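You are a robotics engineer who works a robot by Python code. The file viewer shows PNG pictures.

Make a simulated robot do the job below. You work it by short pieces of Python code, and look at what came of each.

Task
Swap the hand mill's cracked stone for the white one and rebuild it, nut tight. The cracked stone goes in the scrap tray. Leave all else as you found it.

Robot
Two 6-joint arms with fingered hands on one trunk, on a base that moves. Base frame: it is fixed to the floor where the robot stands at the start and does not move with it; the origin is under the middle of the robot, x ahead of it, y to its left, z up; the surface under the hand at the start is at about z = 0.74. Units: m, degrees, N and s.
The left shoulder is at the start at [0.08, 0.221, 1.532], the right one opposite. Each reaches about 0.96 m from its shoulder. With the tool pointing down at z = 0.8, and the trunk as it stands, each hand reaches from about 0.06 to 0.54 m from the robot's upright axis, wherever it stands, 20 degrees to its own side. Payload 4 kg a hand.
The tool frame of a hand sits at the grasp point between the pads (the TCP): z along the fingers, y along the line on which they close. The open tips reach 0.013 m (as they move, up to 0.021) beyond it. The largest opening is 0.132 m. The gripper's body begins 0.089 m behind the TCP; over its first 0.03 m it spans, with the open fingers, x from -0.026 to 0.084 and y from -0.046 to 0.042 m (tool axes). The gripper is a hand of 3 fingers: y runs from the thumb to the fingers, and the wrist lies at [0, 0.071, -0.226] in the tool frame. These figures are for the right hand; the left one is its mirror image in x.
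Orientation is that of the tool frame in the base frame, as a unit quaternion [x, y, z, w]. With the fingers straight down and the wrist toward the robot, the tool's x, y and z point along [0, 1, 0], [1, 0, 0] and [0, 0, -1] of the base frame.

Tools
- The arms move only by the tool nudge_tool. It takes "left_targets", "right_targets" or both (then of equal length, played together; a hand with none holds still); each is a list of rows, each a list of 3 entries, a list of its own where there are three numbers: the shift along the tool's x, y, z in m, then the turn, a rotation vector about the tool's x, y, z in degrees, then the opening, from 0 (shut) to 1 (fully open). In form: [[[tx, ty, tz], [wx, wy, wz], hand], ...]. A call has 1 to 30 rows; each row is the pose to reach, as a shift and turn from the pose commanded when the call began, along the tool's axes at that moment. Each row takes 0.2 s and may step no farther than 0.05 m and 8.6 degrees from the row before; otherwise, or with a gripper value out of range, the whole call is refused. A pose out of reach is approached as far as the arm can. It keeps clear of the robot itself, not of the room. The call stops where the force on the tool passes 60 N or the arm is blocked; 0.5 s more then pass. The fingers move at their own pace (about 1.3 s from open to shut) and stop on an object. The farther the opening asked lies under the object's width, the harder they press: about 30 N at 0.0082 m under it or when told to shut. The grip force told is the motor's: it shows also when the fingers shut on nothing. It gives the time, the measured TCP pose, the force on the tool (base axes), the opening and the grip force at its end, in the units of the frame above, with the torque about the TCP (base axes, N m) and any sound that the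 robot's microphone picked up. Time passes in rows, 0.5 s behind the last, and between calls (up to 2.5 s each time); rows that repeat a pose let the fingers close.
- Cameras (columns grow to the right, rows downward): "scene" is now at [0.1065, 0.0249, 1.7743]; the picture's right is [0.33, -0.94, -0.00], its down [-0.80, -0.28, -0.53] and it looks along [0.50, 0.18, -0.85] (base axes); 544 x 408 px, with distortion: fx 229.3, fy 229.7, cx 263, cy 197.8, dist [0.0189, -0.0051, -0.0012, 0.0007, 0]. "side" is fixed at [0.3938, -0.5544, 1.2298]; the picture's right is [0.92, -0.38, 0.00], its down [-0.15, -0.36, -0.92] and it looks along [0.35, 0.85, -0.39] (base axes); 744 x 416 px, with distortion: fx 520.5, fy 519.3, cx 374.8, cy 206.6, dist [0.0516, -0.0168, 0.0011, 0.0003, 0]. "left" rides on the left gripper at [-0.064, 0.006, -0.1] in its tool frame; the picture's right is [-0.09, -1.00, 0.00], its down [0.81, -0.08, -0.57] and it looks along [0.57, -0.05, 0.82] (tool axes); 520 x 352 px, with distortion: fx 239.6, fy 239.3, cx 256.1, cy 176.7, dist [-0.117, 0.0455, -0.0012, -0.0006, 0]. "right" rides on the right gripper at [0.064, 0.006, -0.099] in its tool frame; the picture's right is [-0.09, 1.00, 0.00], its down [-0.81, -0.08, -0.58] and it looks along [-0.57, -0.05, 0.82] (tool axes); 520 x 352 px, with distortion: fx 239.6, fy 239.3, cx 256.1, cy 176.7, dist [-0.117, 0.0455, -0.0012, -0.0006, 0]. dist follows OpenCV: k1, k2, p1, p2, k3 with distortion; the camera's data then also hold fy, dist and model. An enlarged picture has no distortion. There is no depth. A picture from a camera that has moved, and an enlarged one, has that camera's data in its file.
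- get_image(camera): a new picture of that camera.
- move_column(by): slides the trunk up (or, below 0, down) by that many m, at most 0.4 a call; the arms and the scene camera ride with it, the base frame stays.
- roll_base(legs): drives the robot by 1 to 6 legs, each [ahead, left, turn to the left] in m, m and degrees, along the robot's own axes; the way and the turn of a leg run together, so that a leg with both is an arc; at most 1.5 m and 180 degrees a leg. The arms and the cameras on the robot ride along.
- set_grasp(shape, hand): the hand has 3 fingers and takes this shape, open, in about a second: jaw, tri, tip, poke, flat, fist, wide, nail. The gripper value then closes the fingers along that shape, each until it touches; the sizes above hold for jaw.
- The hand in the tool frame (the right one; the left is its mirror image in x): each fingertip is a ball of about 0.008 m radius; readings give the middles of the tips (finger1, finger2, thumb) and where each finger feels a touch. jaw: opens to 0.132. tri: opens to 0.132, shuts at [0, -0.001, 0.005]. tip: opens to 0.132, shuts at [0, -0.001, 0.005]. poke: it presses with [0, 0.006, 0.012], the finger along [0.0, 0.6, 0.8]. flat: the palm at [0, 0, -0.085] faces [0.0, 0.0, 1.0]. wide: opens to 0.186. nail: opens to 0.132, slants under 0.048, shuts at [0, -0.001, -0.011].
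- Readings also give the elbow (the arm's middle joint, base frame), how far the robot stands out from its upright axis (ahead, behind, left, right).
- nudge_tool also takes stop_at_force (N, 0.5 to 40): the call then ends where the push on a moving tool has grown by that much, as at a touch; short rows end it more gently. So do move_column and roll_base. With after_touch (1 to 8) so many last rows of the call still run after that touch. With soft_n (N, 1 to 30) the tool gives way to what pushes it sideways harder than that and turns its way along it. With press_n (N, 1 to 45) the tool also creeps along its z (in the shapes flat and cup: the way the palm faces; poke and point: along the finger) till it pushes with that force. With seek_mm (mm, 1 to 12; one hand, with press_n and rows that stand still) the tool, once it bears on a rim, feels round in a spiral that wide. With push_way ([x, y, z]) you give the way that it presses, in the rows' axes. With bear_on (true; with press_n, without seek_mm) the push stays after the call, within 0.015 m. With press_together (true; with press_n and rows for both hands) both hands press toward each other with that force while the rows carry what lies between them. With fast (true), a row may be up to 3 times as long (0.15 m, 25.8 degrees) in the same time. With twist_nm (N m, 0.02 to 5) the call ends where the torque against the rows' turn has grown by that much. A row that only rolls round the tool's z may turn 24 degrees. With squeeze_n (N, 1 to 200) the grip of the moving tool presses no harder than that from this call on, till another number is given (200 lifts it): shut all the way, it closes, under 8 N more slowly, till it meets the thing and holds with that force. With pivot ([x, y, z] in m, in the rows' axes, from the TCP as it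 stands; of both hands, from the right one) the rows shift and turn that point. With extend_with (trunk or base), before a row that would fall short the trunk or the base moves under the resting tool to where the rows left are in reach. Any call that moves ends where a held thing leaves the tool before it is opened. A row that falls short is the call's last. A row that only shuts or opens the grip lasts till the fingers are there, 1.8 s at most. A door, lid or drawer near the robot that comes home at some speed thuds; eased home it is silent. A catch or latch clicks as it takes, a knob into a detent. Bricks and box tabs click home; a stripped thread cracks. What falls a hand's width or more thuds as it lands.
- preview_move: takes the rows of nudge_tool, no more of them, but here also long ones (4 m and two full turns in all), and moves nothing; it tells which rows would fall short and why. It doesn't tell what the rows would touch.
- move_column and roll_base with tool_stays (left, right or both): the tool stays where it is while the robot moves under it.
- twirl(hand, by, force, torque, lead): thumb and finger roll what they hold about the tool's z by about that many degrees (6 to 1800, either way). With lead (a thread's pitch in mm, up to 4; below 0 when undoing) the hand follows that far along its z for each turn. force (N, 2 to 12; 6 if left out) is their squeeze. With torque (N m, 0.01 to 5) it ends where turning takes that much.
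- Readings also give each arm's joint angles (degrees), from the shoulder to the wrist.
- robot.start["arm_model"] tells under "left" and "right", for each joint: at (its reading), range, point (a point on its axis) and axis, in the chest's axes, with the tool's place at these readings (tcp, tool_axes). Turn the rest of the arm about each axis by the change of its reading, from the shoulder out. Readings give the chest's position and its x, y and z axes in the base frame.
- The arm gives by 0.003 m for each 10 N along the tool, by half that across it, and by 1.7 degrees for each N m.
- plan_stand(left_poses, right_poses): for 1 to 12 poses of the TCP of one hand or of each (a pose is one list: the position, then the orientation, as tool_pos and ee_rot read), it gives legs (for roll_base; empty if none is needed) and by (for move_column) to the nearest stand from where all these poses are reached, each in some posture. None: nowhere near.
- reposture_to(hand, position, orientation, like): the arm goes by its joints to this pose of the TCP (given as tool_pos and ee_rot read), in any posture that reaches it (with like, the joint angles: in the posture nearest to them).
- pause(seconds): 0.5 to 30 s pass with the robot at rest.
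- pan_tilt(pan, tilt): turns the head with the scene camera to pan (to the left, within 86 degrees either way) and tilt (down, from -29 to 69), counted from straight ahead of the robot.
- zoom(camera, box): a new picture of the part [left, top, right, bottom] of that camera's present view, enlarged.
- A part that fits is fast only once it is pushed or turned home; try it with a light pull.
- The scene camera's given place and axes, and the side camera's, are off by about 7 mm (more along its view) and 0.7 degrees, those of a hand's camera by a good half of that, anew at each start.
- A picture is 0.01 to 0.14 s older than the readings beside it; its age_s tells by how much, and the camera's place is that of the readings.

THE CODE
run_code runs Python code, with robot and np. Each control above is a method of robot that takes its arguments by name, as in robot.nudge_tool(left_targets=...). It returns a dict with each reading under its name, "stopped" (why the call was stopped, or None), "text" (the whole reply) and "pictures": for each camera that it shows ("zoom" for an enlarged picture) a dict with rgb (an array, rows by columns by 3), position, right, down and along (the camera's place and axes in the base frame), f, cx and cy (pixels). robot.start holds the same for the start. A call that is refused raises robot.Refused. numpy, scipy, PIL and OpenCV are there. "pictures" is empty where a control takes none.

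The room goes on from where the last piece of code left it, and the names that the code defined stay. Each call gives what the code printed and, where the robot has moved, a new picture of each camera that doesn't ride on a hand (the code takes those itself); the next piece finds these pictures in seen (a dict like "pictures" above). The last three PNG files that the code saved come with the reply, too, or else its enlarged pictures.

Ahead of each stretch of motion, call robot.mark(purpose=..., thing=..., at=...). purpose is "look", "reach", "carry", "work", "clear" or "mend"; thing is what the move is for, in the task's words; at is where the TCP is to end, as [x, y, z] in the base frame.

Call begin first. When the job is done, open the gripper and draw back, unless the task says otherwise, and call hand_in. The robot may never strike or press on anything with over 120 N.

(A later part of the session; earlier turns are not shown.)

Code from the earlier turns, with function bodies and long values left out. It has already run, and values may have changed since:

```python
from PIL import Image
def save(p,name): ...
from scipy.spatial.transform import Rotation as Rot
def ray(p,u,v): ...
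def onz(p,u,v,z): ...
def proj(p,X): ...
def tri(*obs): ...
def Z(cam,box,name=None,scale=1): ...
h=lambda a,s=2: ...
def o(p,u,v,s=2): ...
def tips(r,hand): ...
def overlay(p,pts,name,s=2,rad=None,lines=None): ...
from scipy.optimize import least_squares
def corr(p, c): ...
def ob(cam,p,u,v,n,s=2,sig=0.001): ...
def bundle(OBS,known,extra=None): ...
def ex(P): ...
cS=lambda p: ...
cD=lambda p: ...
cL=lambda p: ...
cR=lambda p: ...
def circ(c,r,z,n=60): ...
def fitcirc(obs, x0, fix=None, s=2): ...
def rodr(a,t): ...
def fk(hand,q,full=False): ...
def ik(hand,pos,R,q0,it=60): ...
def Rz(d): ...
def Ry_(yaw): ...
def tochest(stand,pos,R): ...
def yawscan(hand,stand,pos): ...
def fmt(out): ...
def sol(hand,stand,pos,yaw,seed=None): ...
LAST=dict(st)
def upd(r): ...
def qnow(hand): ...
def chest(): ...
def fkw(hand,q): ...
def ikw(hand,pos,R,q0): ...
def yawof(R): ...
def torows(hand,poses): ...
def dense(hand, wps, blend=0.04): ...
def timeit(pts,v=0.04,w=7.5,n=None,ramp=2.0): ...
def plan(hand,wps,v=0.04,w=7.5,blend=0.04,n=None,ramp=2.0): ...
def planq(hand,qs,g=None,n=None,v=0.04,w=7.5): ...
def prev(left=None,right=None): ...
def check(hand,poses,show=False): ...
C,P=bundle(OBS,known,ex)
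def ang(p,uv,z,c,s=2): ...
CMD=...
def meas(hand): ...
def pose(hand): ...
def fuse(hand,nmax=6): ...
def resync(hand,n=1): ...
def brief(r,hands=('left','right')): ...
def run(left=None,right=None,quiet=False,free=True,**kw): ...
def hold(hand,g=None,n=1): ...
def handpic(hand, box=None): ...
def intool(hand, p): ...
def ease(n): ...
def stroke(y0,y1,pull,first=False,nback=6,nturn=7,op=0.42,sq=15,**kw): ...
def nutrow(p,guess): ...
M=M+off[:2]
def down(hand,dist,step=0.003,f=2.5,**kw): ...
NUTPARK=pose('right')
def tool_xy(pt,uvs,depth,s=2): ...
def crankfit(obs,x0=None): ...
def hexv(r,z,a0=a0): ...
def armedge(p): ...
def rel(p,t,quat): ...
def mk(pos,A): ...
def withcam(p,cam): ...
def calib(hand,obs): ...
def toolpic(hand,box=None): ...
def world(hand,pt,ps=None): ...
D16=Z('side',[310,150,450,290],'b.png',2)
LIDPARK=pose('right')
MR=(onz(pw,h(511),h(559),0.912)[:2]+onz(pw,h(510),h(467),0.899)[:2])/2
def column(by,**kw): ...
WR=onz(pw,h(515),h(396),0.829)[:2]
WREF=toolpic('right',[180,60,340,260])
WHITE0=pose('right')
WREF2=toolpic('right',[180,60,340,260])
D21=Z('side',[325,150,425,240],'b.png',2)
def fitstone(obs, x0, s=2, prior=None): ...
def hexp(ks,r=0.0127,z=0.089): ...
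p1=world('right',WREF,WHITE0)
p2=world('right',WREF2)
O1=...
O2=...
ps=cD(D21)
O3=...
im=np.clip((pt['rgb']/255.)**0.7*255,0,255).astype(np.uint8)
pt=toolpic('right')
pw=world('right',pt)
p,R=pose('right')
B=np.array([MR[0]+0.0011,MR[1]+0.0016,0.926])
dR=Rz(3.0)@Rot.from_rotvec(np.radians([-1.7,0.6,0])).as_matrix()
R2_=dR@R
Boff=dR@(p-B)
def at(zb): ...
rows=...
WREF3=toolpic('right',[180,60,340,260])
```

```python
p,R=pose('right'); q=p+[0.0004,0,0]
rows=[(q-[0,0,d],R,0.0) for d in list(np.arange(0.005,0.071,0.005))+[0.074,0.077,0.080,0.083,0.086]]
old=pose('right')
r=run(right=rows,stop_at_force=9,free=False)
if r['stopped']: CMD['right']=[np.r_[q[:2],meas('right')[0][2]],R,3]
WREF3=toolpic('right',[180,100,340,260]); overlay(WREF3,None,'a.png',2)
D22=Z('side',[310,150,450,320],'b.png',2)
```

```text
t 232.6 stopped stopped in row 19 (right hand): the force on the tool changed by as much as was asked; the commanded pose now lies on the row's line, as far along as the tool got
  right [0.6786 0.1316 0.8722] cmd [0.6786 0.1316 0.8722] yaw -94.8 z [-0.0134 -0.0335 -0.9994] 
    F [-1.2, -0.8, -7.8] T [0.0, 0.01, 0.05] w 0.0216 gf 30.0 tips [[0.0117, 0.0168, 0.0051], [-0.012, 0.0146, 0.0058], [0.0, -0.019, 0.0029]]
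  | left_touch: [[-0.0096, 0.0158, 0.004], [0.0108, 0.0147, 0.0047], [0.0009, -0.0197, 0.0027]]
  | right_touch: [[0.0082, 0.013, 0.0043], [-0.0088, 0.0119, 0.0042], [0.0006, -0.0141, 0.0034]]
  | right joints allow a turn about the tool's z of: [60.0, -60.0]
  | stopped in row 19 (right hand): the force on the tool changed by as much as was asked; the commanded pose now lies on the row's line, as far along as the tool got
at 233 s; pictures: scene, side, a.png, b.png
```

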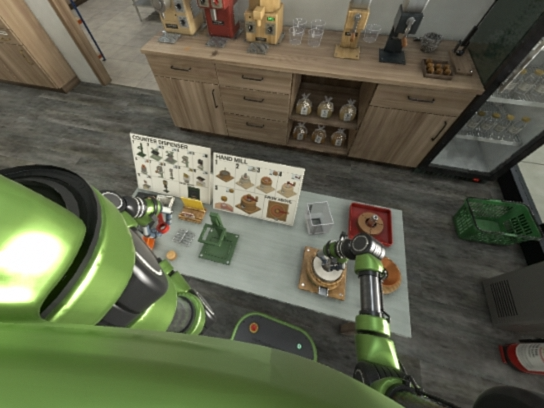

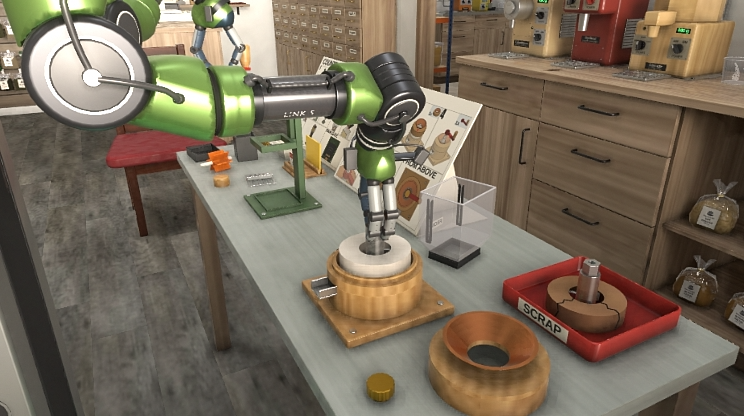

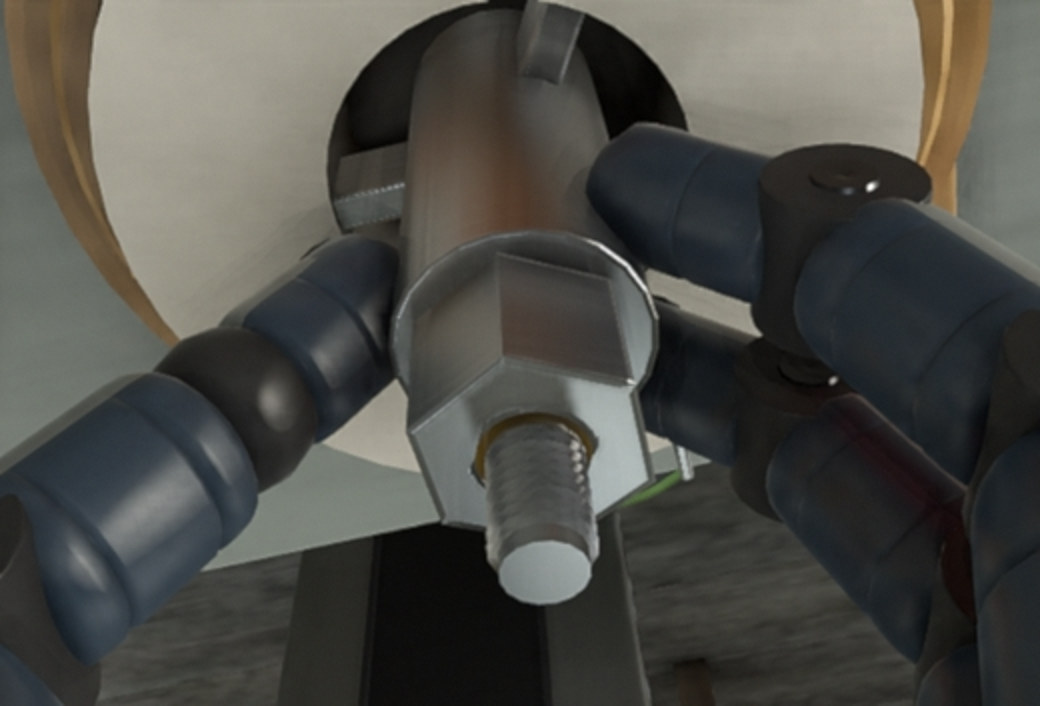

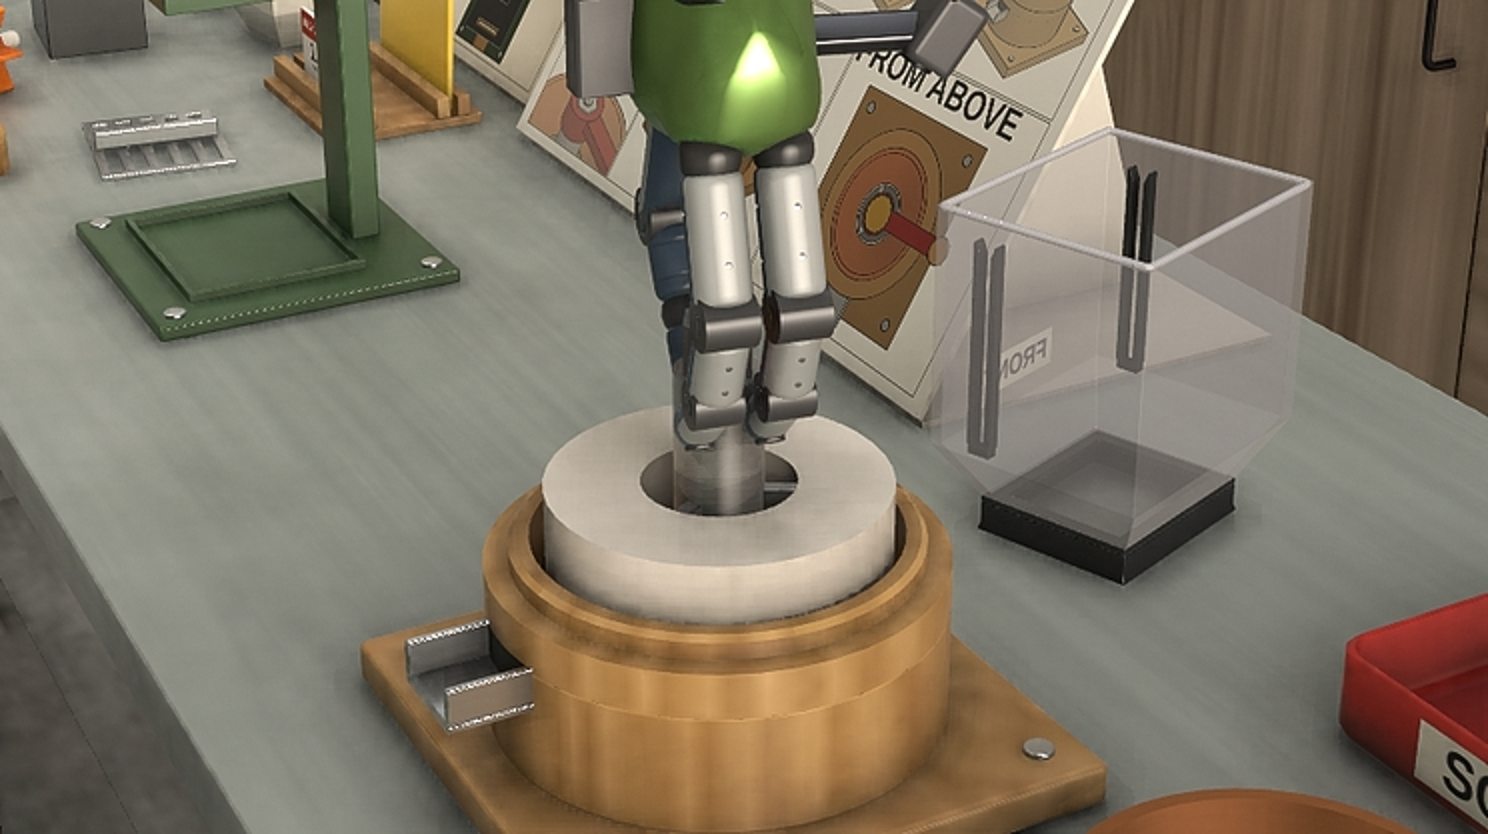

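```python
p,R=pose('right'); q=p-[0,0,0.0015]
robot.mark(purpose='clear',thing='white stone',at=[*q[:2],0.95])
r=run(right=[(q,R,0.0),(q,R,0.45)],free=False,quiet=True)
robot.mark(purpose='reach',thing='hopper lid',at=[*LIDPARK[0][:2],0.799])
LP=LIDPARK[0][:2]
rows=plan('right',[([*q[:2],0.955],-99,0.5),([*LP,0.93],-105,1.0),([*LP,0.825],-105,1.0)],v=0.04,blend=[0.025,0.06])
for a in rows: print(np.round(a[0],3),round(a[2],2),end=' ')
assert check('right',rows)<1e-3
r=run(right=rows)
pt=toolpic('right'); pw=world('right',pt); overlay(pw,None,'a.png',3,lines=[circ(LP,0.060,0.8025)])
D23=Z('side',[340,170,430,260],'b.png',2)
S8=Z('scene',[300,240,355,295],'c.png',2)
```

```text
[0.677 0.131 0.881] 0.46 [0.677 0.131 0.91 ] 0.47 [0.679 0.125 0.948] 0.51 [0.69  0.088 0.95 ] 0.59 [0.701 0.05  0.946] 0.68 [0.713 0.012 0.942] 0.76 [ 0.724 -0.025  0.938] 0.85 [ 0.735 -0.062  0.93 ] 0.93 [ 0.743 -0.089  0.903] 0.99 [ 0.745 -0.095  0.865] 1.0 [ 0.745 -0.095  0.835] 1.0 [ 0.745 -0.095  0.825] 1.0 right 12 rows, worst 0.0002 min [ -7.  -6.  63.  38. -99.  73.] max [ 25.  13. 105.  40. -81. 107.]
t 237.0 stopped None
  right [ 0.7441 -0.0951  0.8261] cmd [ 0.7448 -0.0949  0.8253] yaw -104.8 z [ 0. -0. -1.] 
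    F [0.1, -0.1, -0.7] T [0.02, 0.03, 0.0] w 0.132 gf 0.1 tips [[0.0118, 0.0744, 0.0046], [-0.0122, 0.074, 0.0044], [0.0007, -0.0757, 0.0039]]
  | left_touch: [[-0.0088, 0.0162, 0.0035], [0.0118, 0.0149, 0.0054], [0.0014, -0.0197, 0.0028]]
  | right joints allow a turn about the tool's z of: [80.0, -260.0]
at 237 s; pictures: scene, side, a.png, b.png, c.png
```

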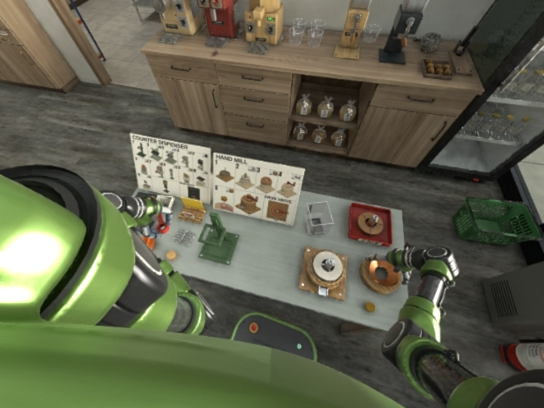

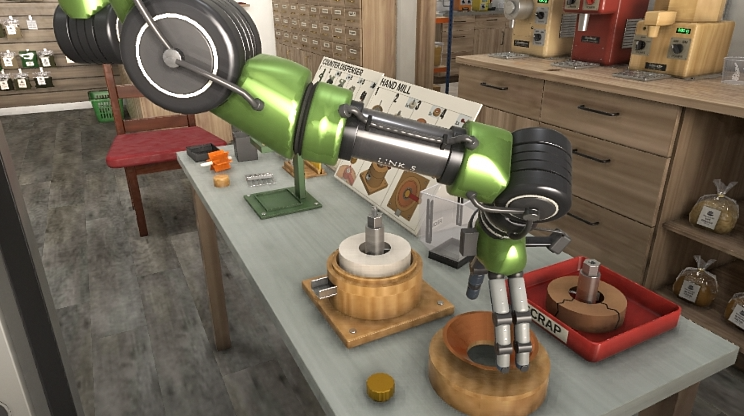

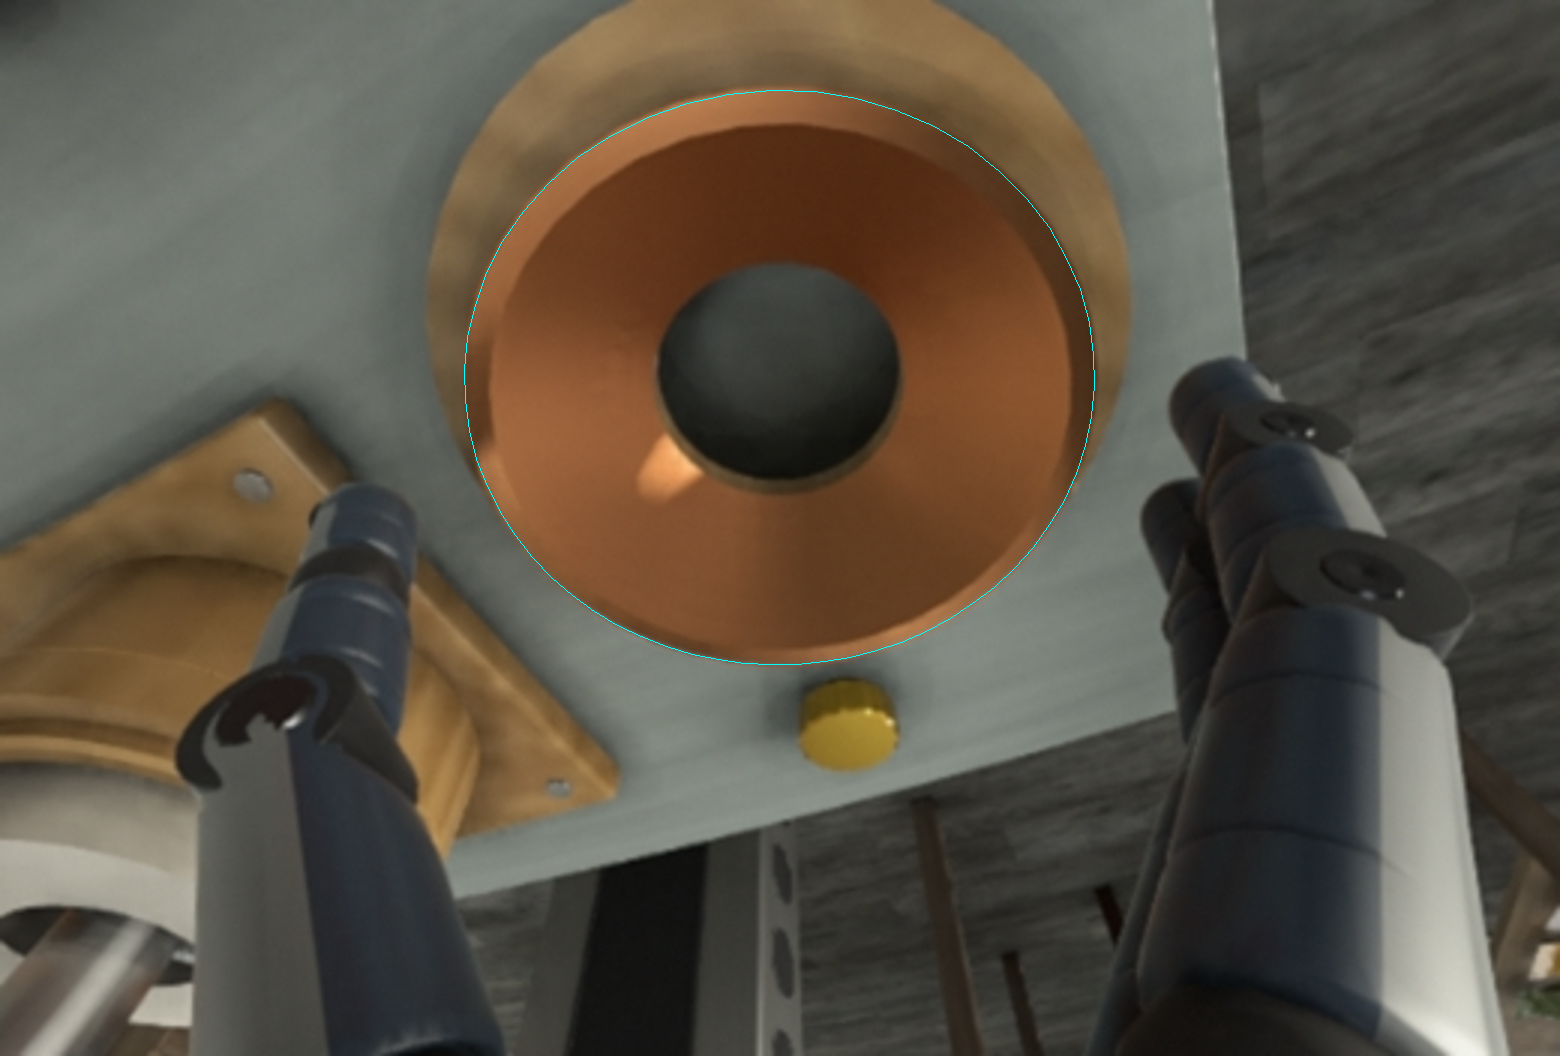

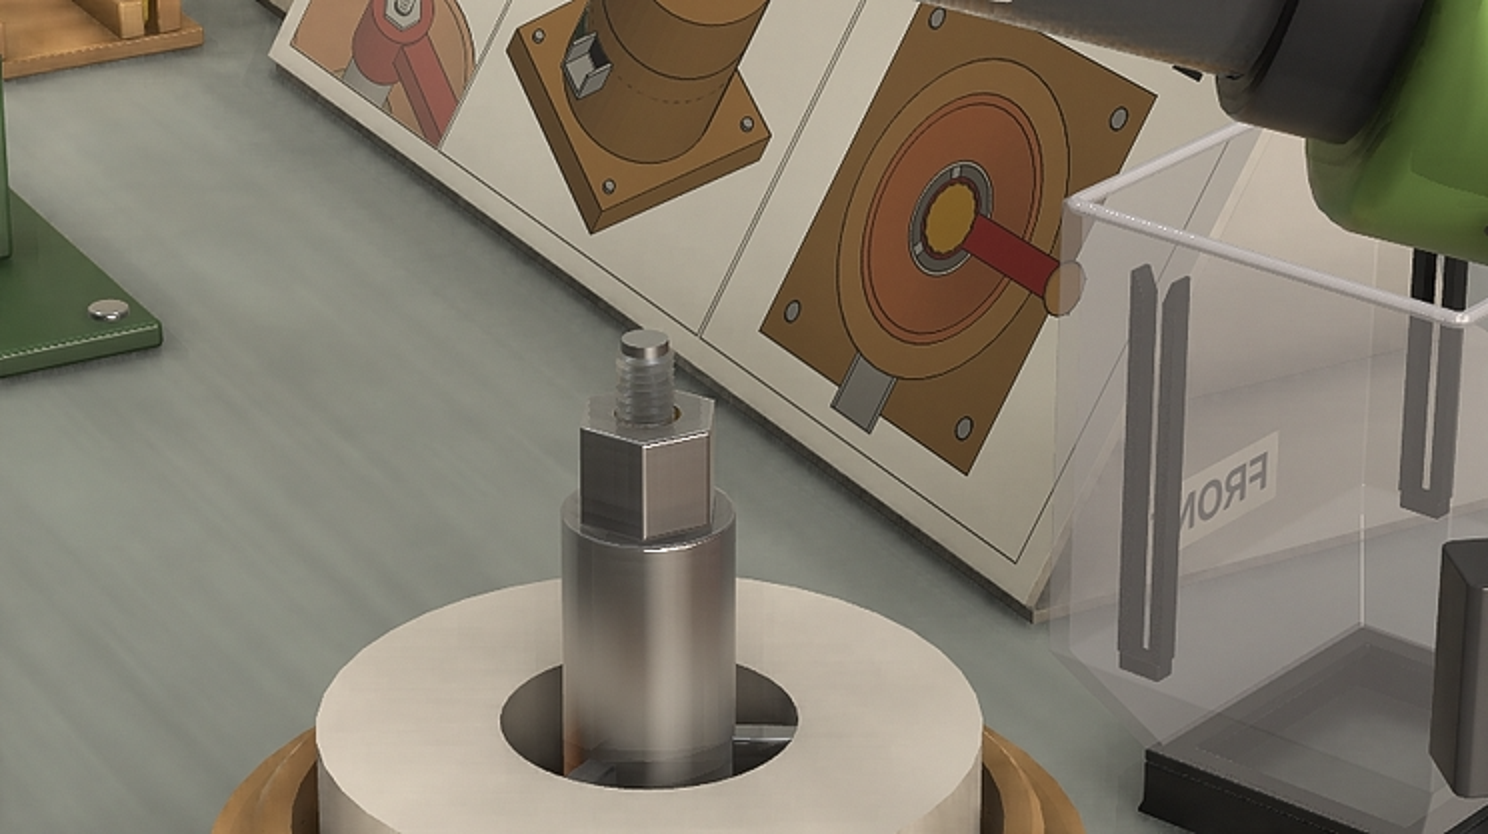

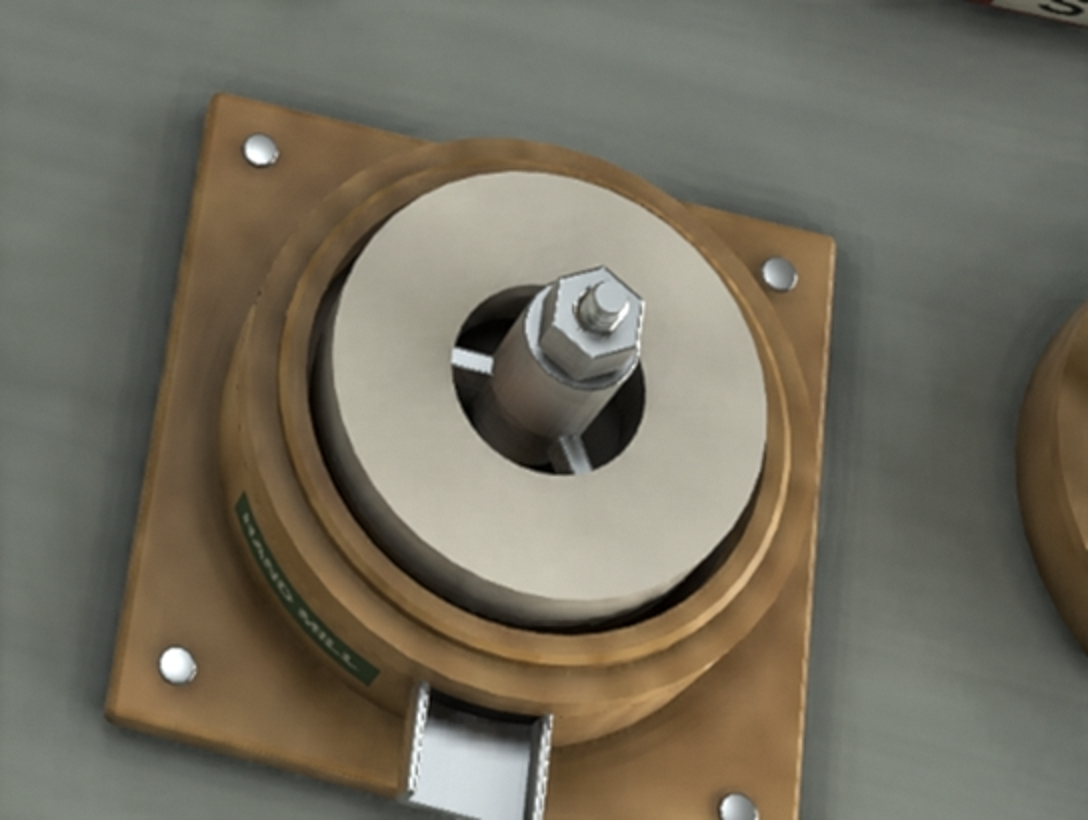

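```python
g=np.array([LP[0]+0.0003,LP[1],0.7995]); R=Ry_(-105)
r=run(right=plan('right',[(g,-105)],v=0.009)+[(g,R,1.0)]+[(g,R,0.0)]*2,squeeze_n=20,free=False)
tc=np.array(LAST['right_touch']); assert len(tc)==3 and abs(LAST['right_grip_width']-0.113)<0.005
robot.mark(purpose='carry',thing='hopper lid: back on the mill',at=[*MR,0.8745])
rows=plan('right',[([*g[:2],0.97],None),([*MR,1.0],None),([*MR,0.895],None)],v=0.033,blend=[0.06,0.015],ramp=2.5)
for a in rows: print(np.round(a[0],3),end=' ')
assert check('right',rows)<1e-3
```

```text
t 239.6 stopped None
  right [ 0.7457 -0.095   0.7989] cmd [ 0.7453 -0.0949  0.7995] yaw -104.8 z [ 0.0003  0.002  -1.    ] 
    F [0.6, 0.1, -0.9] T [0.1, 0.0, 0.0] w 0.1165 gf 19.8 tips [[0.0121, 0.0655, 0.0058], [-0.0119, 0.065, 0.0064], [0.0001, -0.0645, 0.0053]]
  | left_mean force: [-0.15, -0.14, -1.36]
  | left_touch: [[-0.0095, 0.0159, 0.0041], [0.0111, 0.0147, 0.0051], [0.0004, -0.0197, 0.0039]]
  | right_mean force: [-0.04, -0.08, 0.01]
  | right_touch: [[0.0101, 0.0608, -0.0017], [-0.0112, 0.0609, -0.0016], [-0.0002, -0.0587, -0.0024]]
  | right joints allow a turn about the tool's z of: [80.0, -260.0]
[ 0.745 -0.095  0.806] [ 0.745 -0.095  0.824] [ 0.745 -0.095  0.856] [ 0.745 -0.095  0.887] [ 0.745 -0.095  0.918] [ 0.743 -0.087  0.948] [ 0.736 -0.065  0.969] [ 0.728 -0.037  0.978] [ 0.719 -0.007  0.982] [0.71  0.022 0.986] [0.701 0.052 0.99 ] [0.692 0.082 0.994] [0.683 0.111 0.997] [0.677 0.13  0.982] [0.677 0.13  0.951] [0.677 0.13  0.92 ] [0.677 0.13  0.901] [0.677 0.13  0.895] right 18 rows, worst 0.0001 min [  -7.   -7.   57.   37. -103.   71.] max [ 25.  14. 113.  41. -77. 117.]
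at 240 s; pictures: scene, side
```

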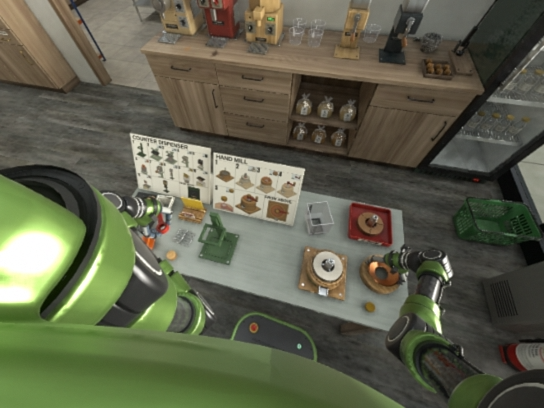

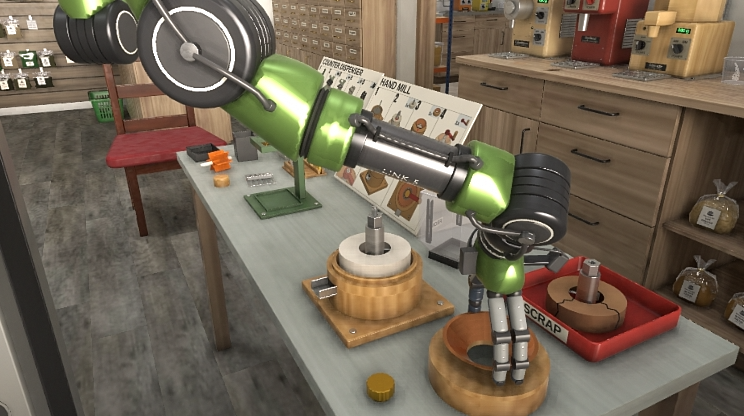

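```python
r=run(right=rows,free=False)
pt=toolpic('right'); pw=world('right',pt); overlay(pw,None,'a.png',3,lines=[circ(pose('right')[0],0.060,pose('right')[0][2]+0.0025),circ(MR,0.004,0.912)])
D24=Z('side',[310,150,450,320],'b.png',2)
```

```text
t 243.7 stopped None
  right [0.6782 0.13   0.8965] cmd [0.6774 0.1304 0.895 ] yaw -104.8 z [-0.0003 -0.002  -1.    ] 
    F [-0.4, 0.9, -2.1] T [0.0, -0.02, 0.02] w 0.1164 gf 20.0 tips [[0.0121, 0.0655, 0.0058], [-0.0119, 0.065, 0.0064], [0.0001, -0.0645, 0.0053]]
  | left_touch: [[-0.009, 0.0161, 0.0042], [0.0112, 0.0154, 0.0049], [0.001, -0.0198, 0.0033]]
  | right_touch: [[0.0099, 0.0611, -0.0021], [-0.0108, 0.0606, -0.0022], [-0.0004, -0.0594, -0.0005]]
  | right joints allow a turn about the tool's z of: [50.0, -60.0]
at 244 s; pictures: scene, side, a.png, b.png
```

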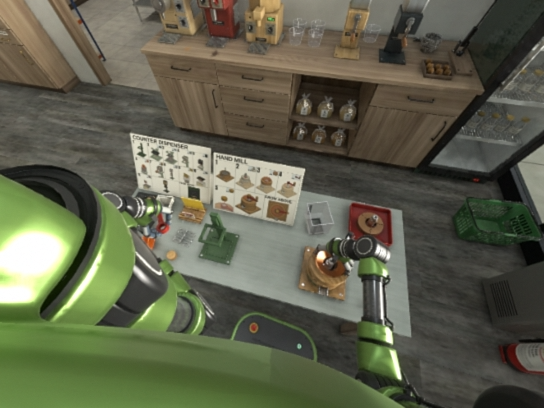

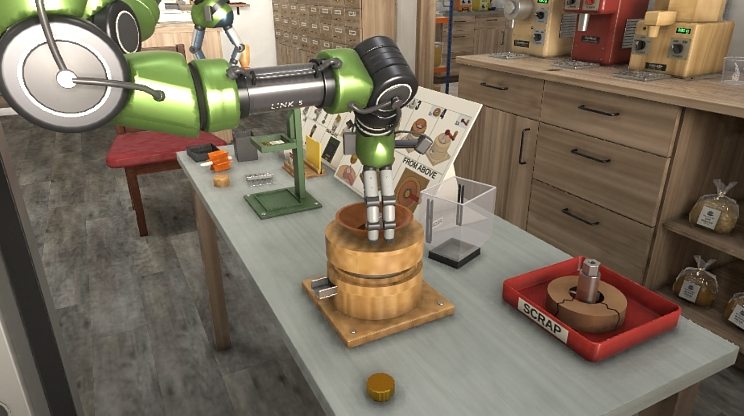

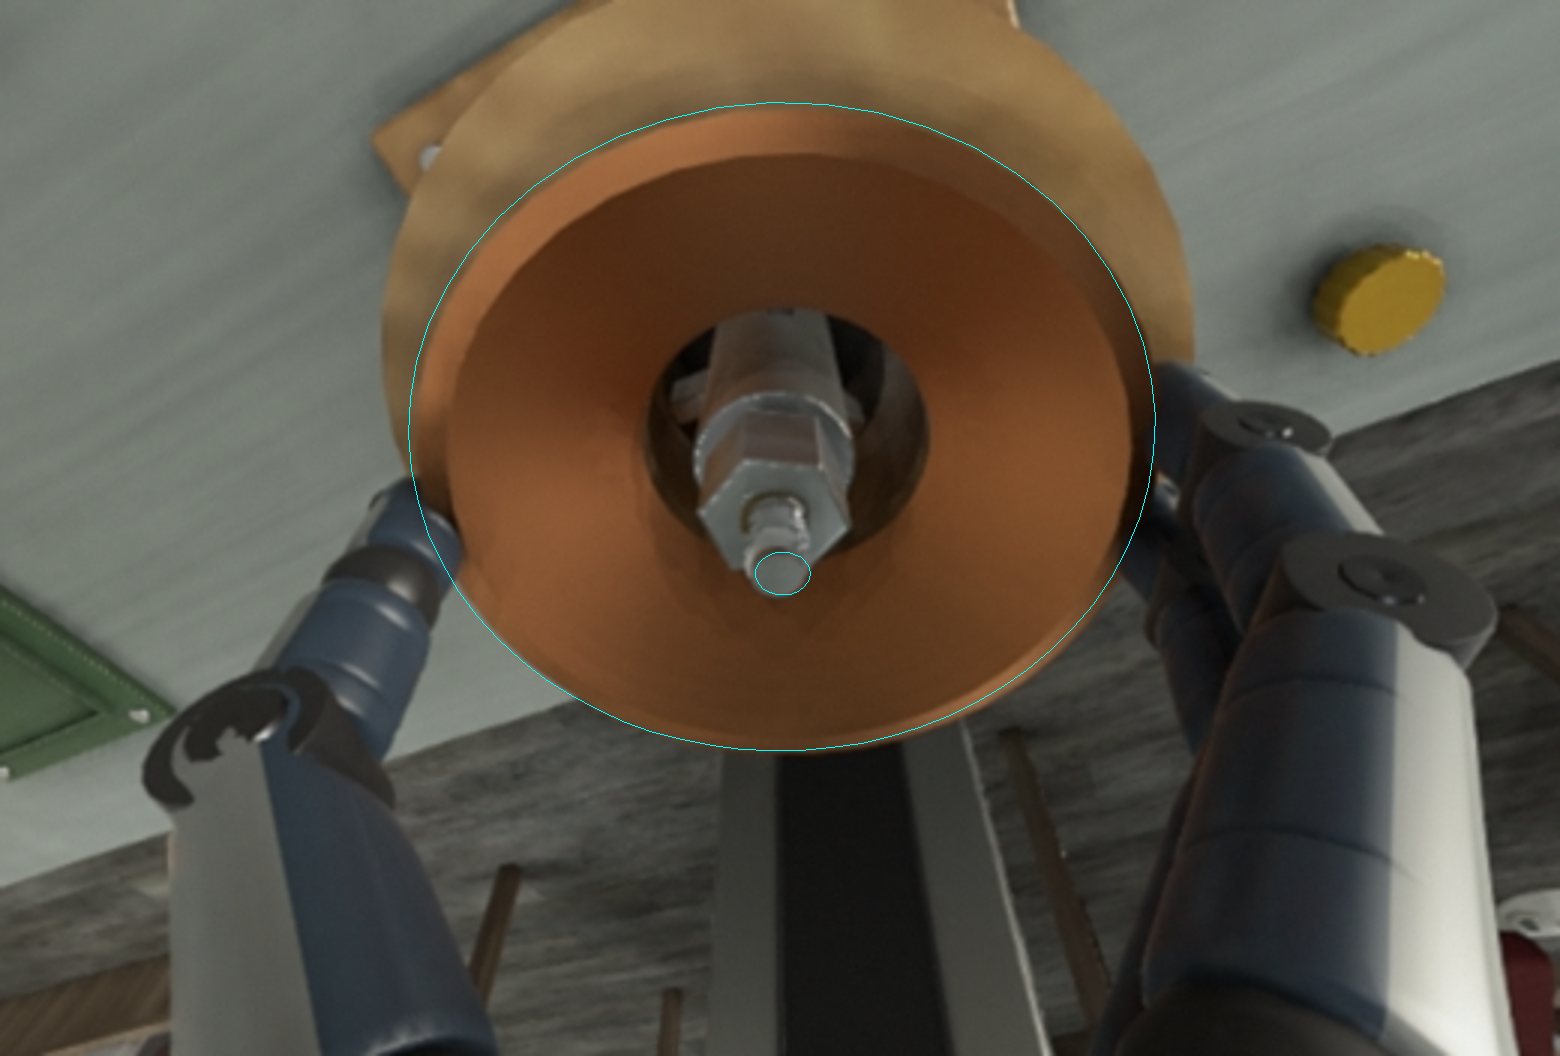

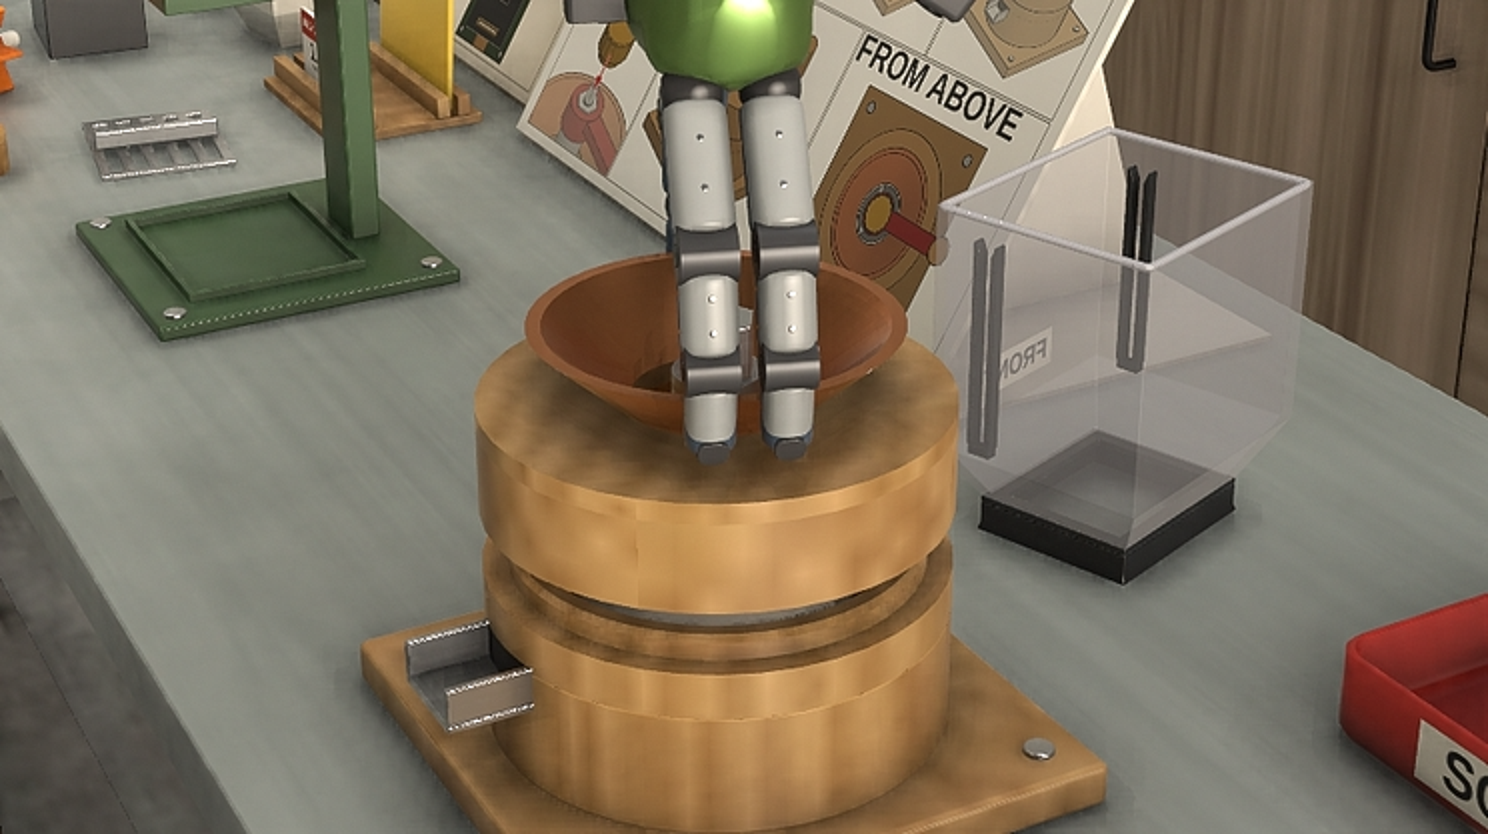

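```python
p,R=pose('right'); q=p+R@np.array([0.0005,-0.0008,0])
rows=[(q-[0,0,d],R,0.0) for d in (0.004,0.008,0.011,0.014,0.017,0.0195,0.022,0.0245,0.027)]
r=run(right=rows,stop_at_force=5,free=False)
if r['stopped']: CMD['right']=[np.r_[q[:2],meas('right')[0][2]],R,3]
D25=Z('side',[310,150,450,290],'b.png',2)
Image.fromarray(np.abs(D25['rgb'].astype(int)-D16['rgb']).clip(0,80).astype(np.uint8)*3).resize((1488,834)).save('a.png')
```

```text
t 246.2 stopped stopped in row 9 (right hand): the force on the tool changed by as much as was asked; the commanded pose now lies on the row's line, as far along as the tool got
  right [0.6798 0.1314 0.875 ] cmd [0.6798 0.1314 0.875 ] yaw -104.8 z [-0.0015  0.0042 -1.    ] 
    F [0.0, -0.2, -0.4] T [0.15, -0.03, 0.03] w 0.116 gf 19.6 tips [[0.0121, 0.0655, 0.0058], [-0.0119, 0.065, 0.0064], [0.0001, -0.0645, 0.0053]]
  | left_touch: [[-0.0084, 0.017, 0.0041], [0.0108, 0.0149, 0.0043], [0.0017, -0.0204, 0.0028]]
  | right_touch: [[0.0102, 0.0609, -0.0017], [-0.0111, 0.0615, -0.0019], [-0.0003, -0.058, -0.0017]]
  | right joints allow a turn about the tool's z of: [50.0, -70.0]
  | stopped in row 9 (right hand): the force on the tool changed by as much as was asked; the commanded pose now lies on the row's line, as far along as the tool got
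at 246 s; pictures: scene, side, b.png, a.png
```

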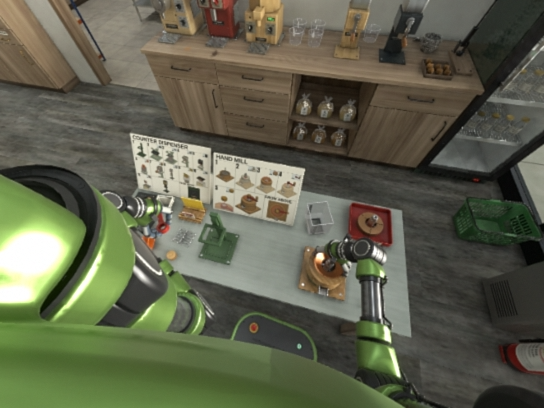

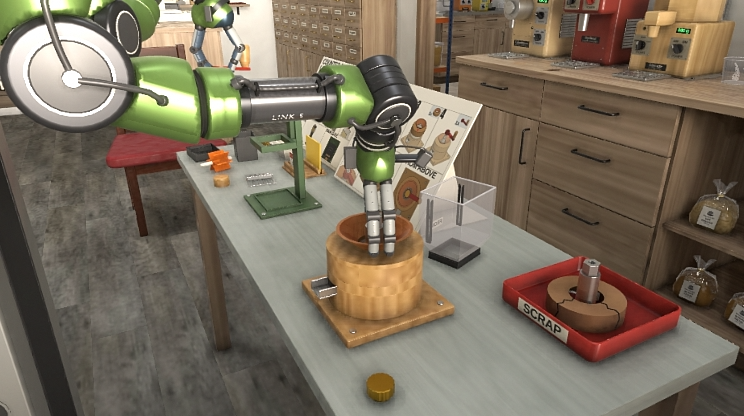

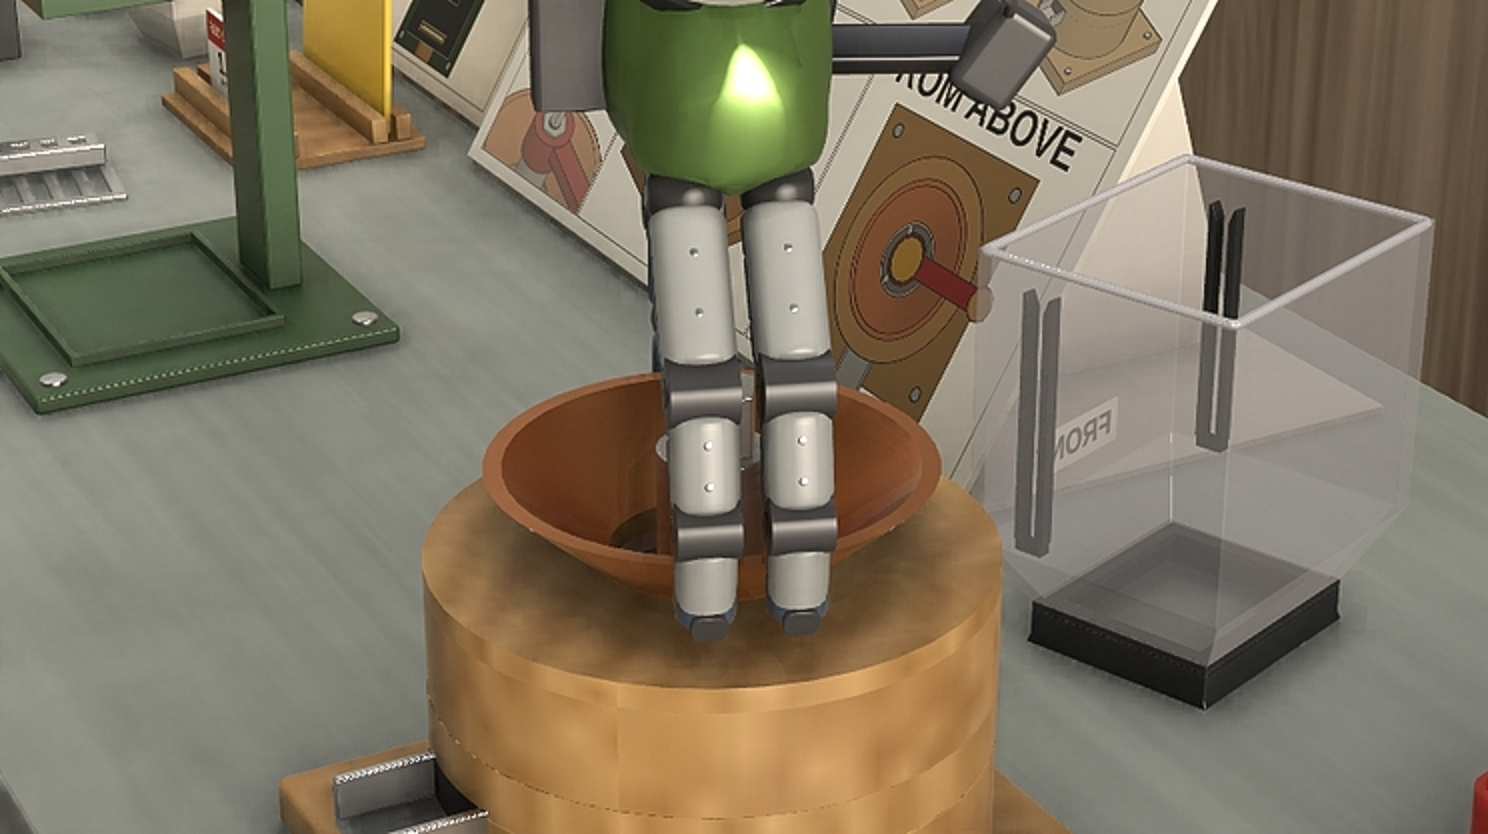

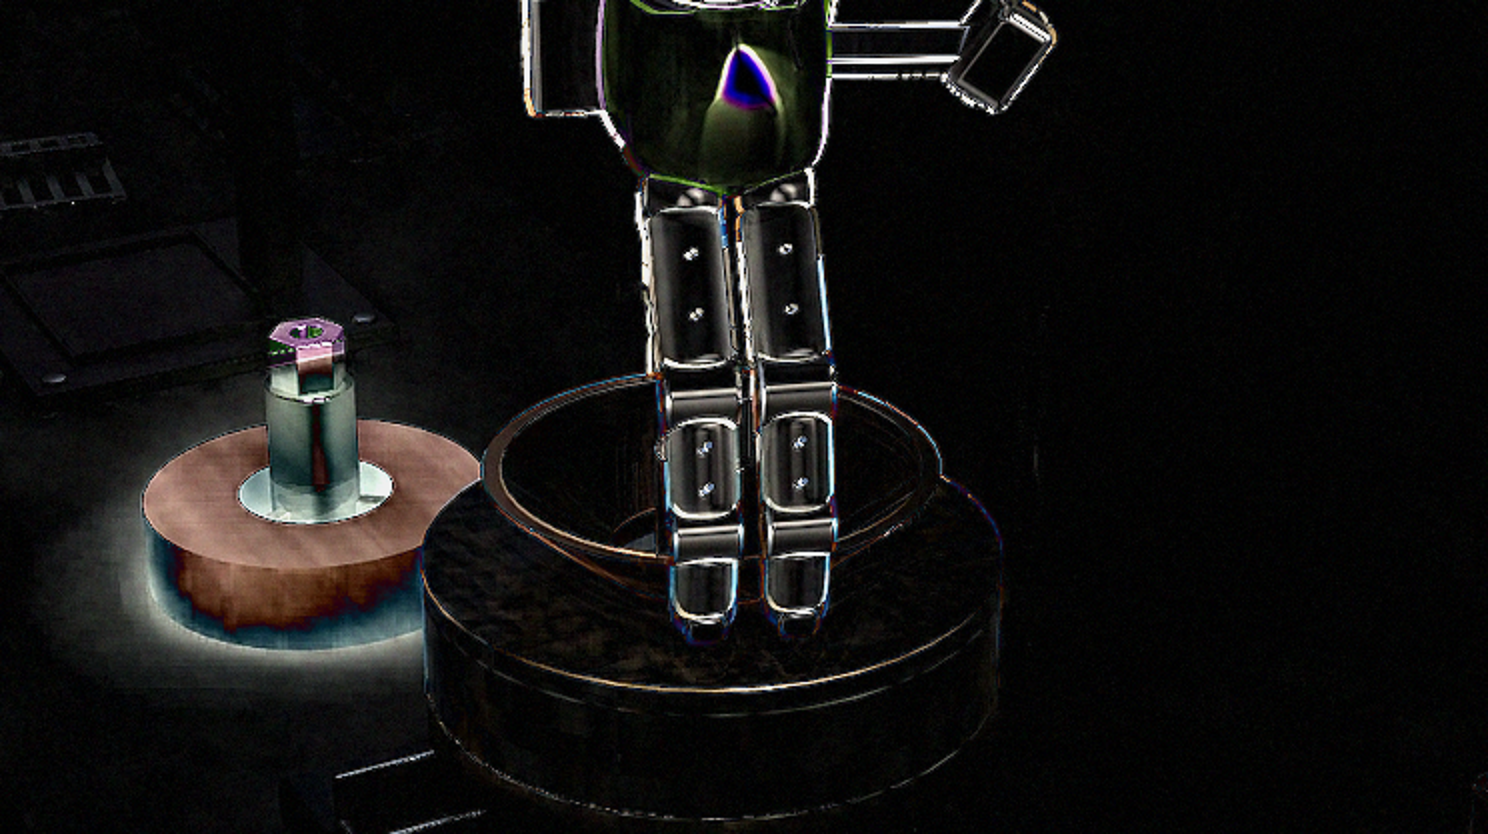

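```python
p,R=pose('right'); NP=NUTPARK[0][:2]
robot.mark(purpose='clear',thing='hopper lid',at=[*p[:2],0.95])
r=run(right=hold('right',1.0),free=False,quiet=True)
robot.mark(purpose='reach',thing='nut',at=[*NP,0.759])
rows=plan('right',[([*p[:2],0.955],-105,1.0),([*NP,0.93],-105,0.6),([*NP,0.782],-105,0.42)],v=0.04,blend=[0.02,0.06])
for a in rows: print(np.round(a[0],3),round(a[2],2),end=' ')
assert check('right',rows)<1e-3
r=run(right=rows)
pt=toolpic('right',[190,90,330,210]); pw=world('right',pt); overlay(pw,None,'a.png',2,lines=[circ(NP,0.0185,0.760)])
```

```text
[0.678 0.131 0.884] 1.0 [0.678 0.131 0.913] 1.0 [0.676 0.126 0.95 ] 0.99 [0.663 0.092 0.95 ] 0.92 [0.649 0.057 0.946] 0.85 [0.636 0.021 0.941] 0.78 [ 0.622 -0.014  0.937] 0.71 [ 0.609 -0.047  0.926] 0.64 [ 0.602 -0.067  0.895] 0.56 [ 0.6   -0.071  0.858] 0.51 [ 0.6   -0.071  0.82 ] 0.47 [ 0.6   -0.071  0.791] 0.43 [ 0.6   -0.071  0.782] 0.42 right 13 rows, worst 0.0002 min [  -7.  -13.   78.   37. -102.   65.] max [ 32.  -6. 110.  40. -75. 113.]
t 250.3 stopped None
  right [ 0.6003 -0.0694  0.7809] cmd [ 0.6003 -0.0702  0.7817] yaw -104.9 z [-0.0003 -0.002  -1.    ] 
    F [-0.6, 1.0, 0.1] T [-0.02, -0.03, -0.01] w 0.0538 gf 0.1 tips [[0.0123, 0.0341, 0.0051], [-0.0119, 0.0356, 0.0049], [0.0, -0.0359, 0.0042]]
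  | left_touch: [[-0.0093, 0.0159, 0.0038], [0.011, 0.0138, 0.0046], [0.0006, -0.0211, 0.0033]]
  | right joints allow a turn about the tool's z of: [80.0, -260.0]
at 250 s; pictures: scene, side, a.png
```

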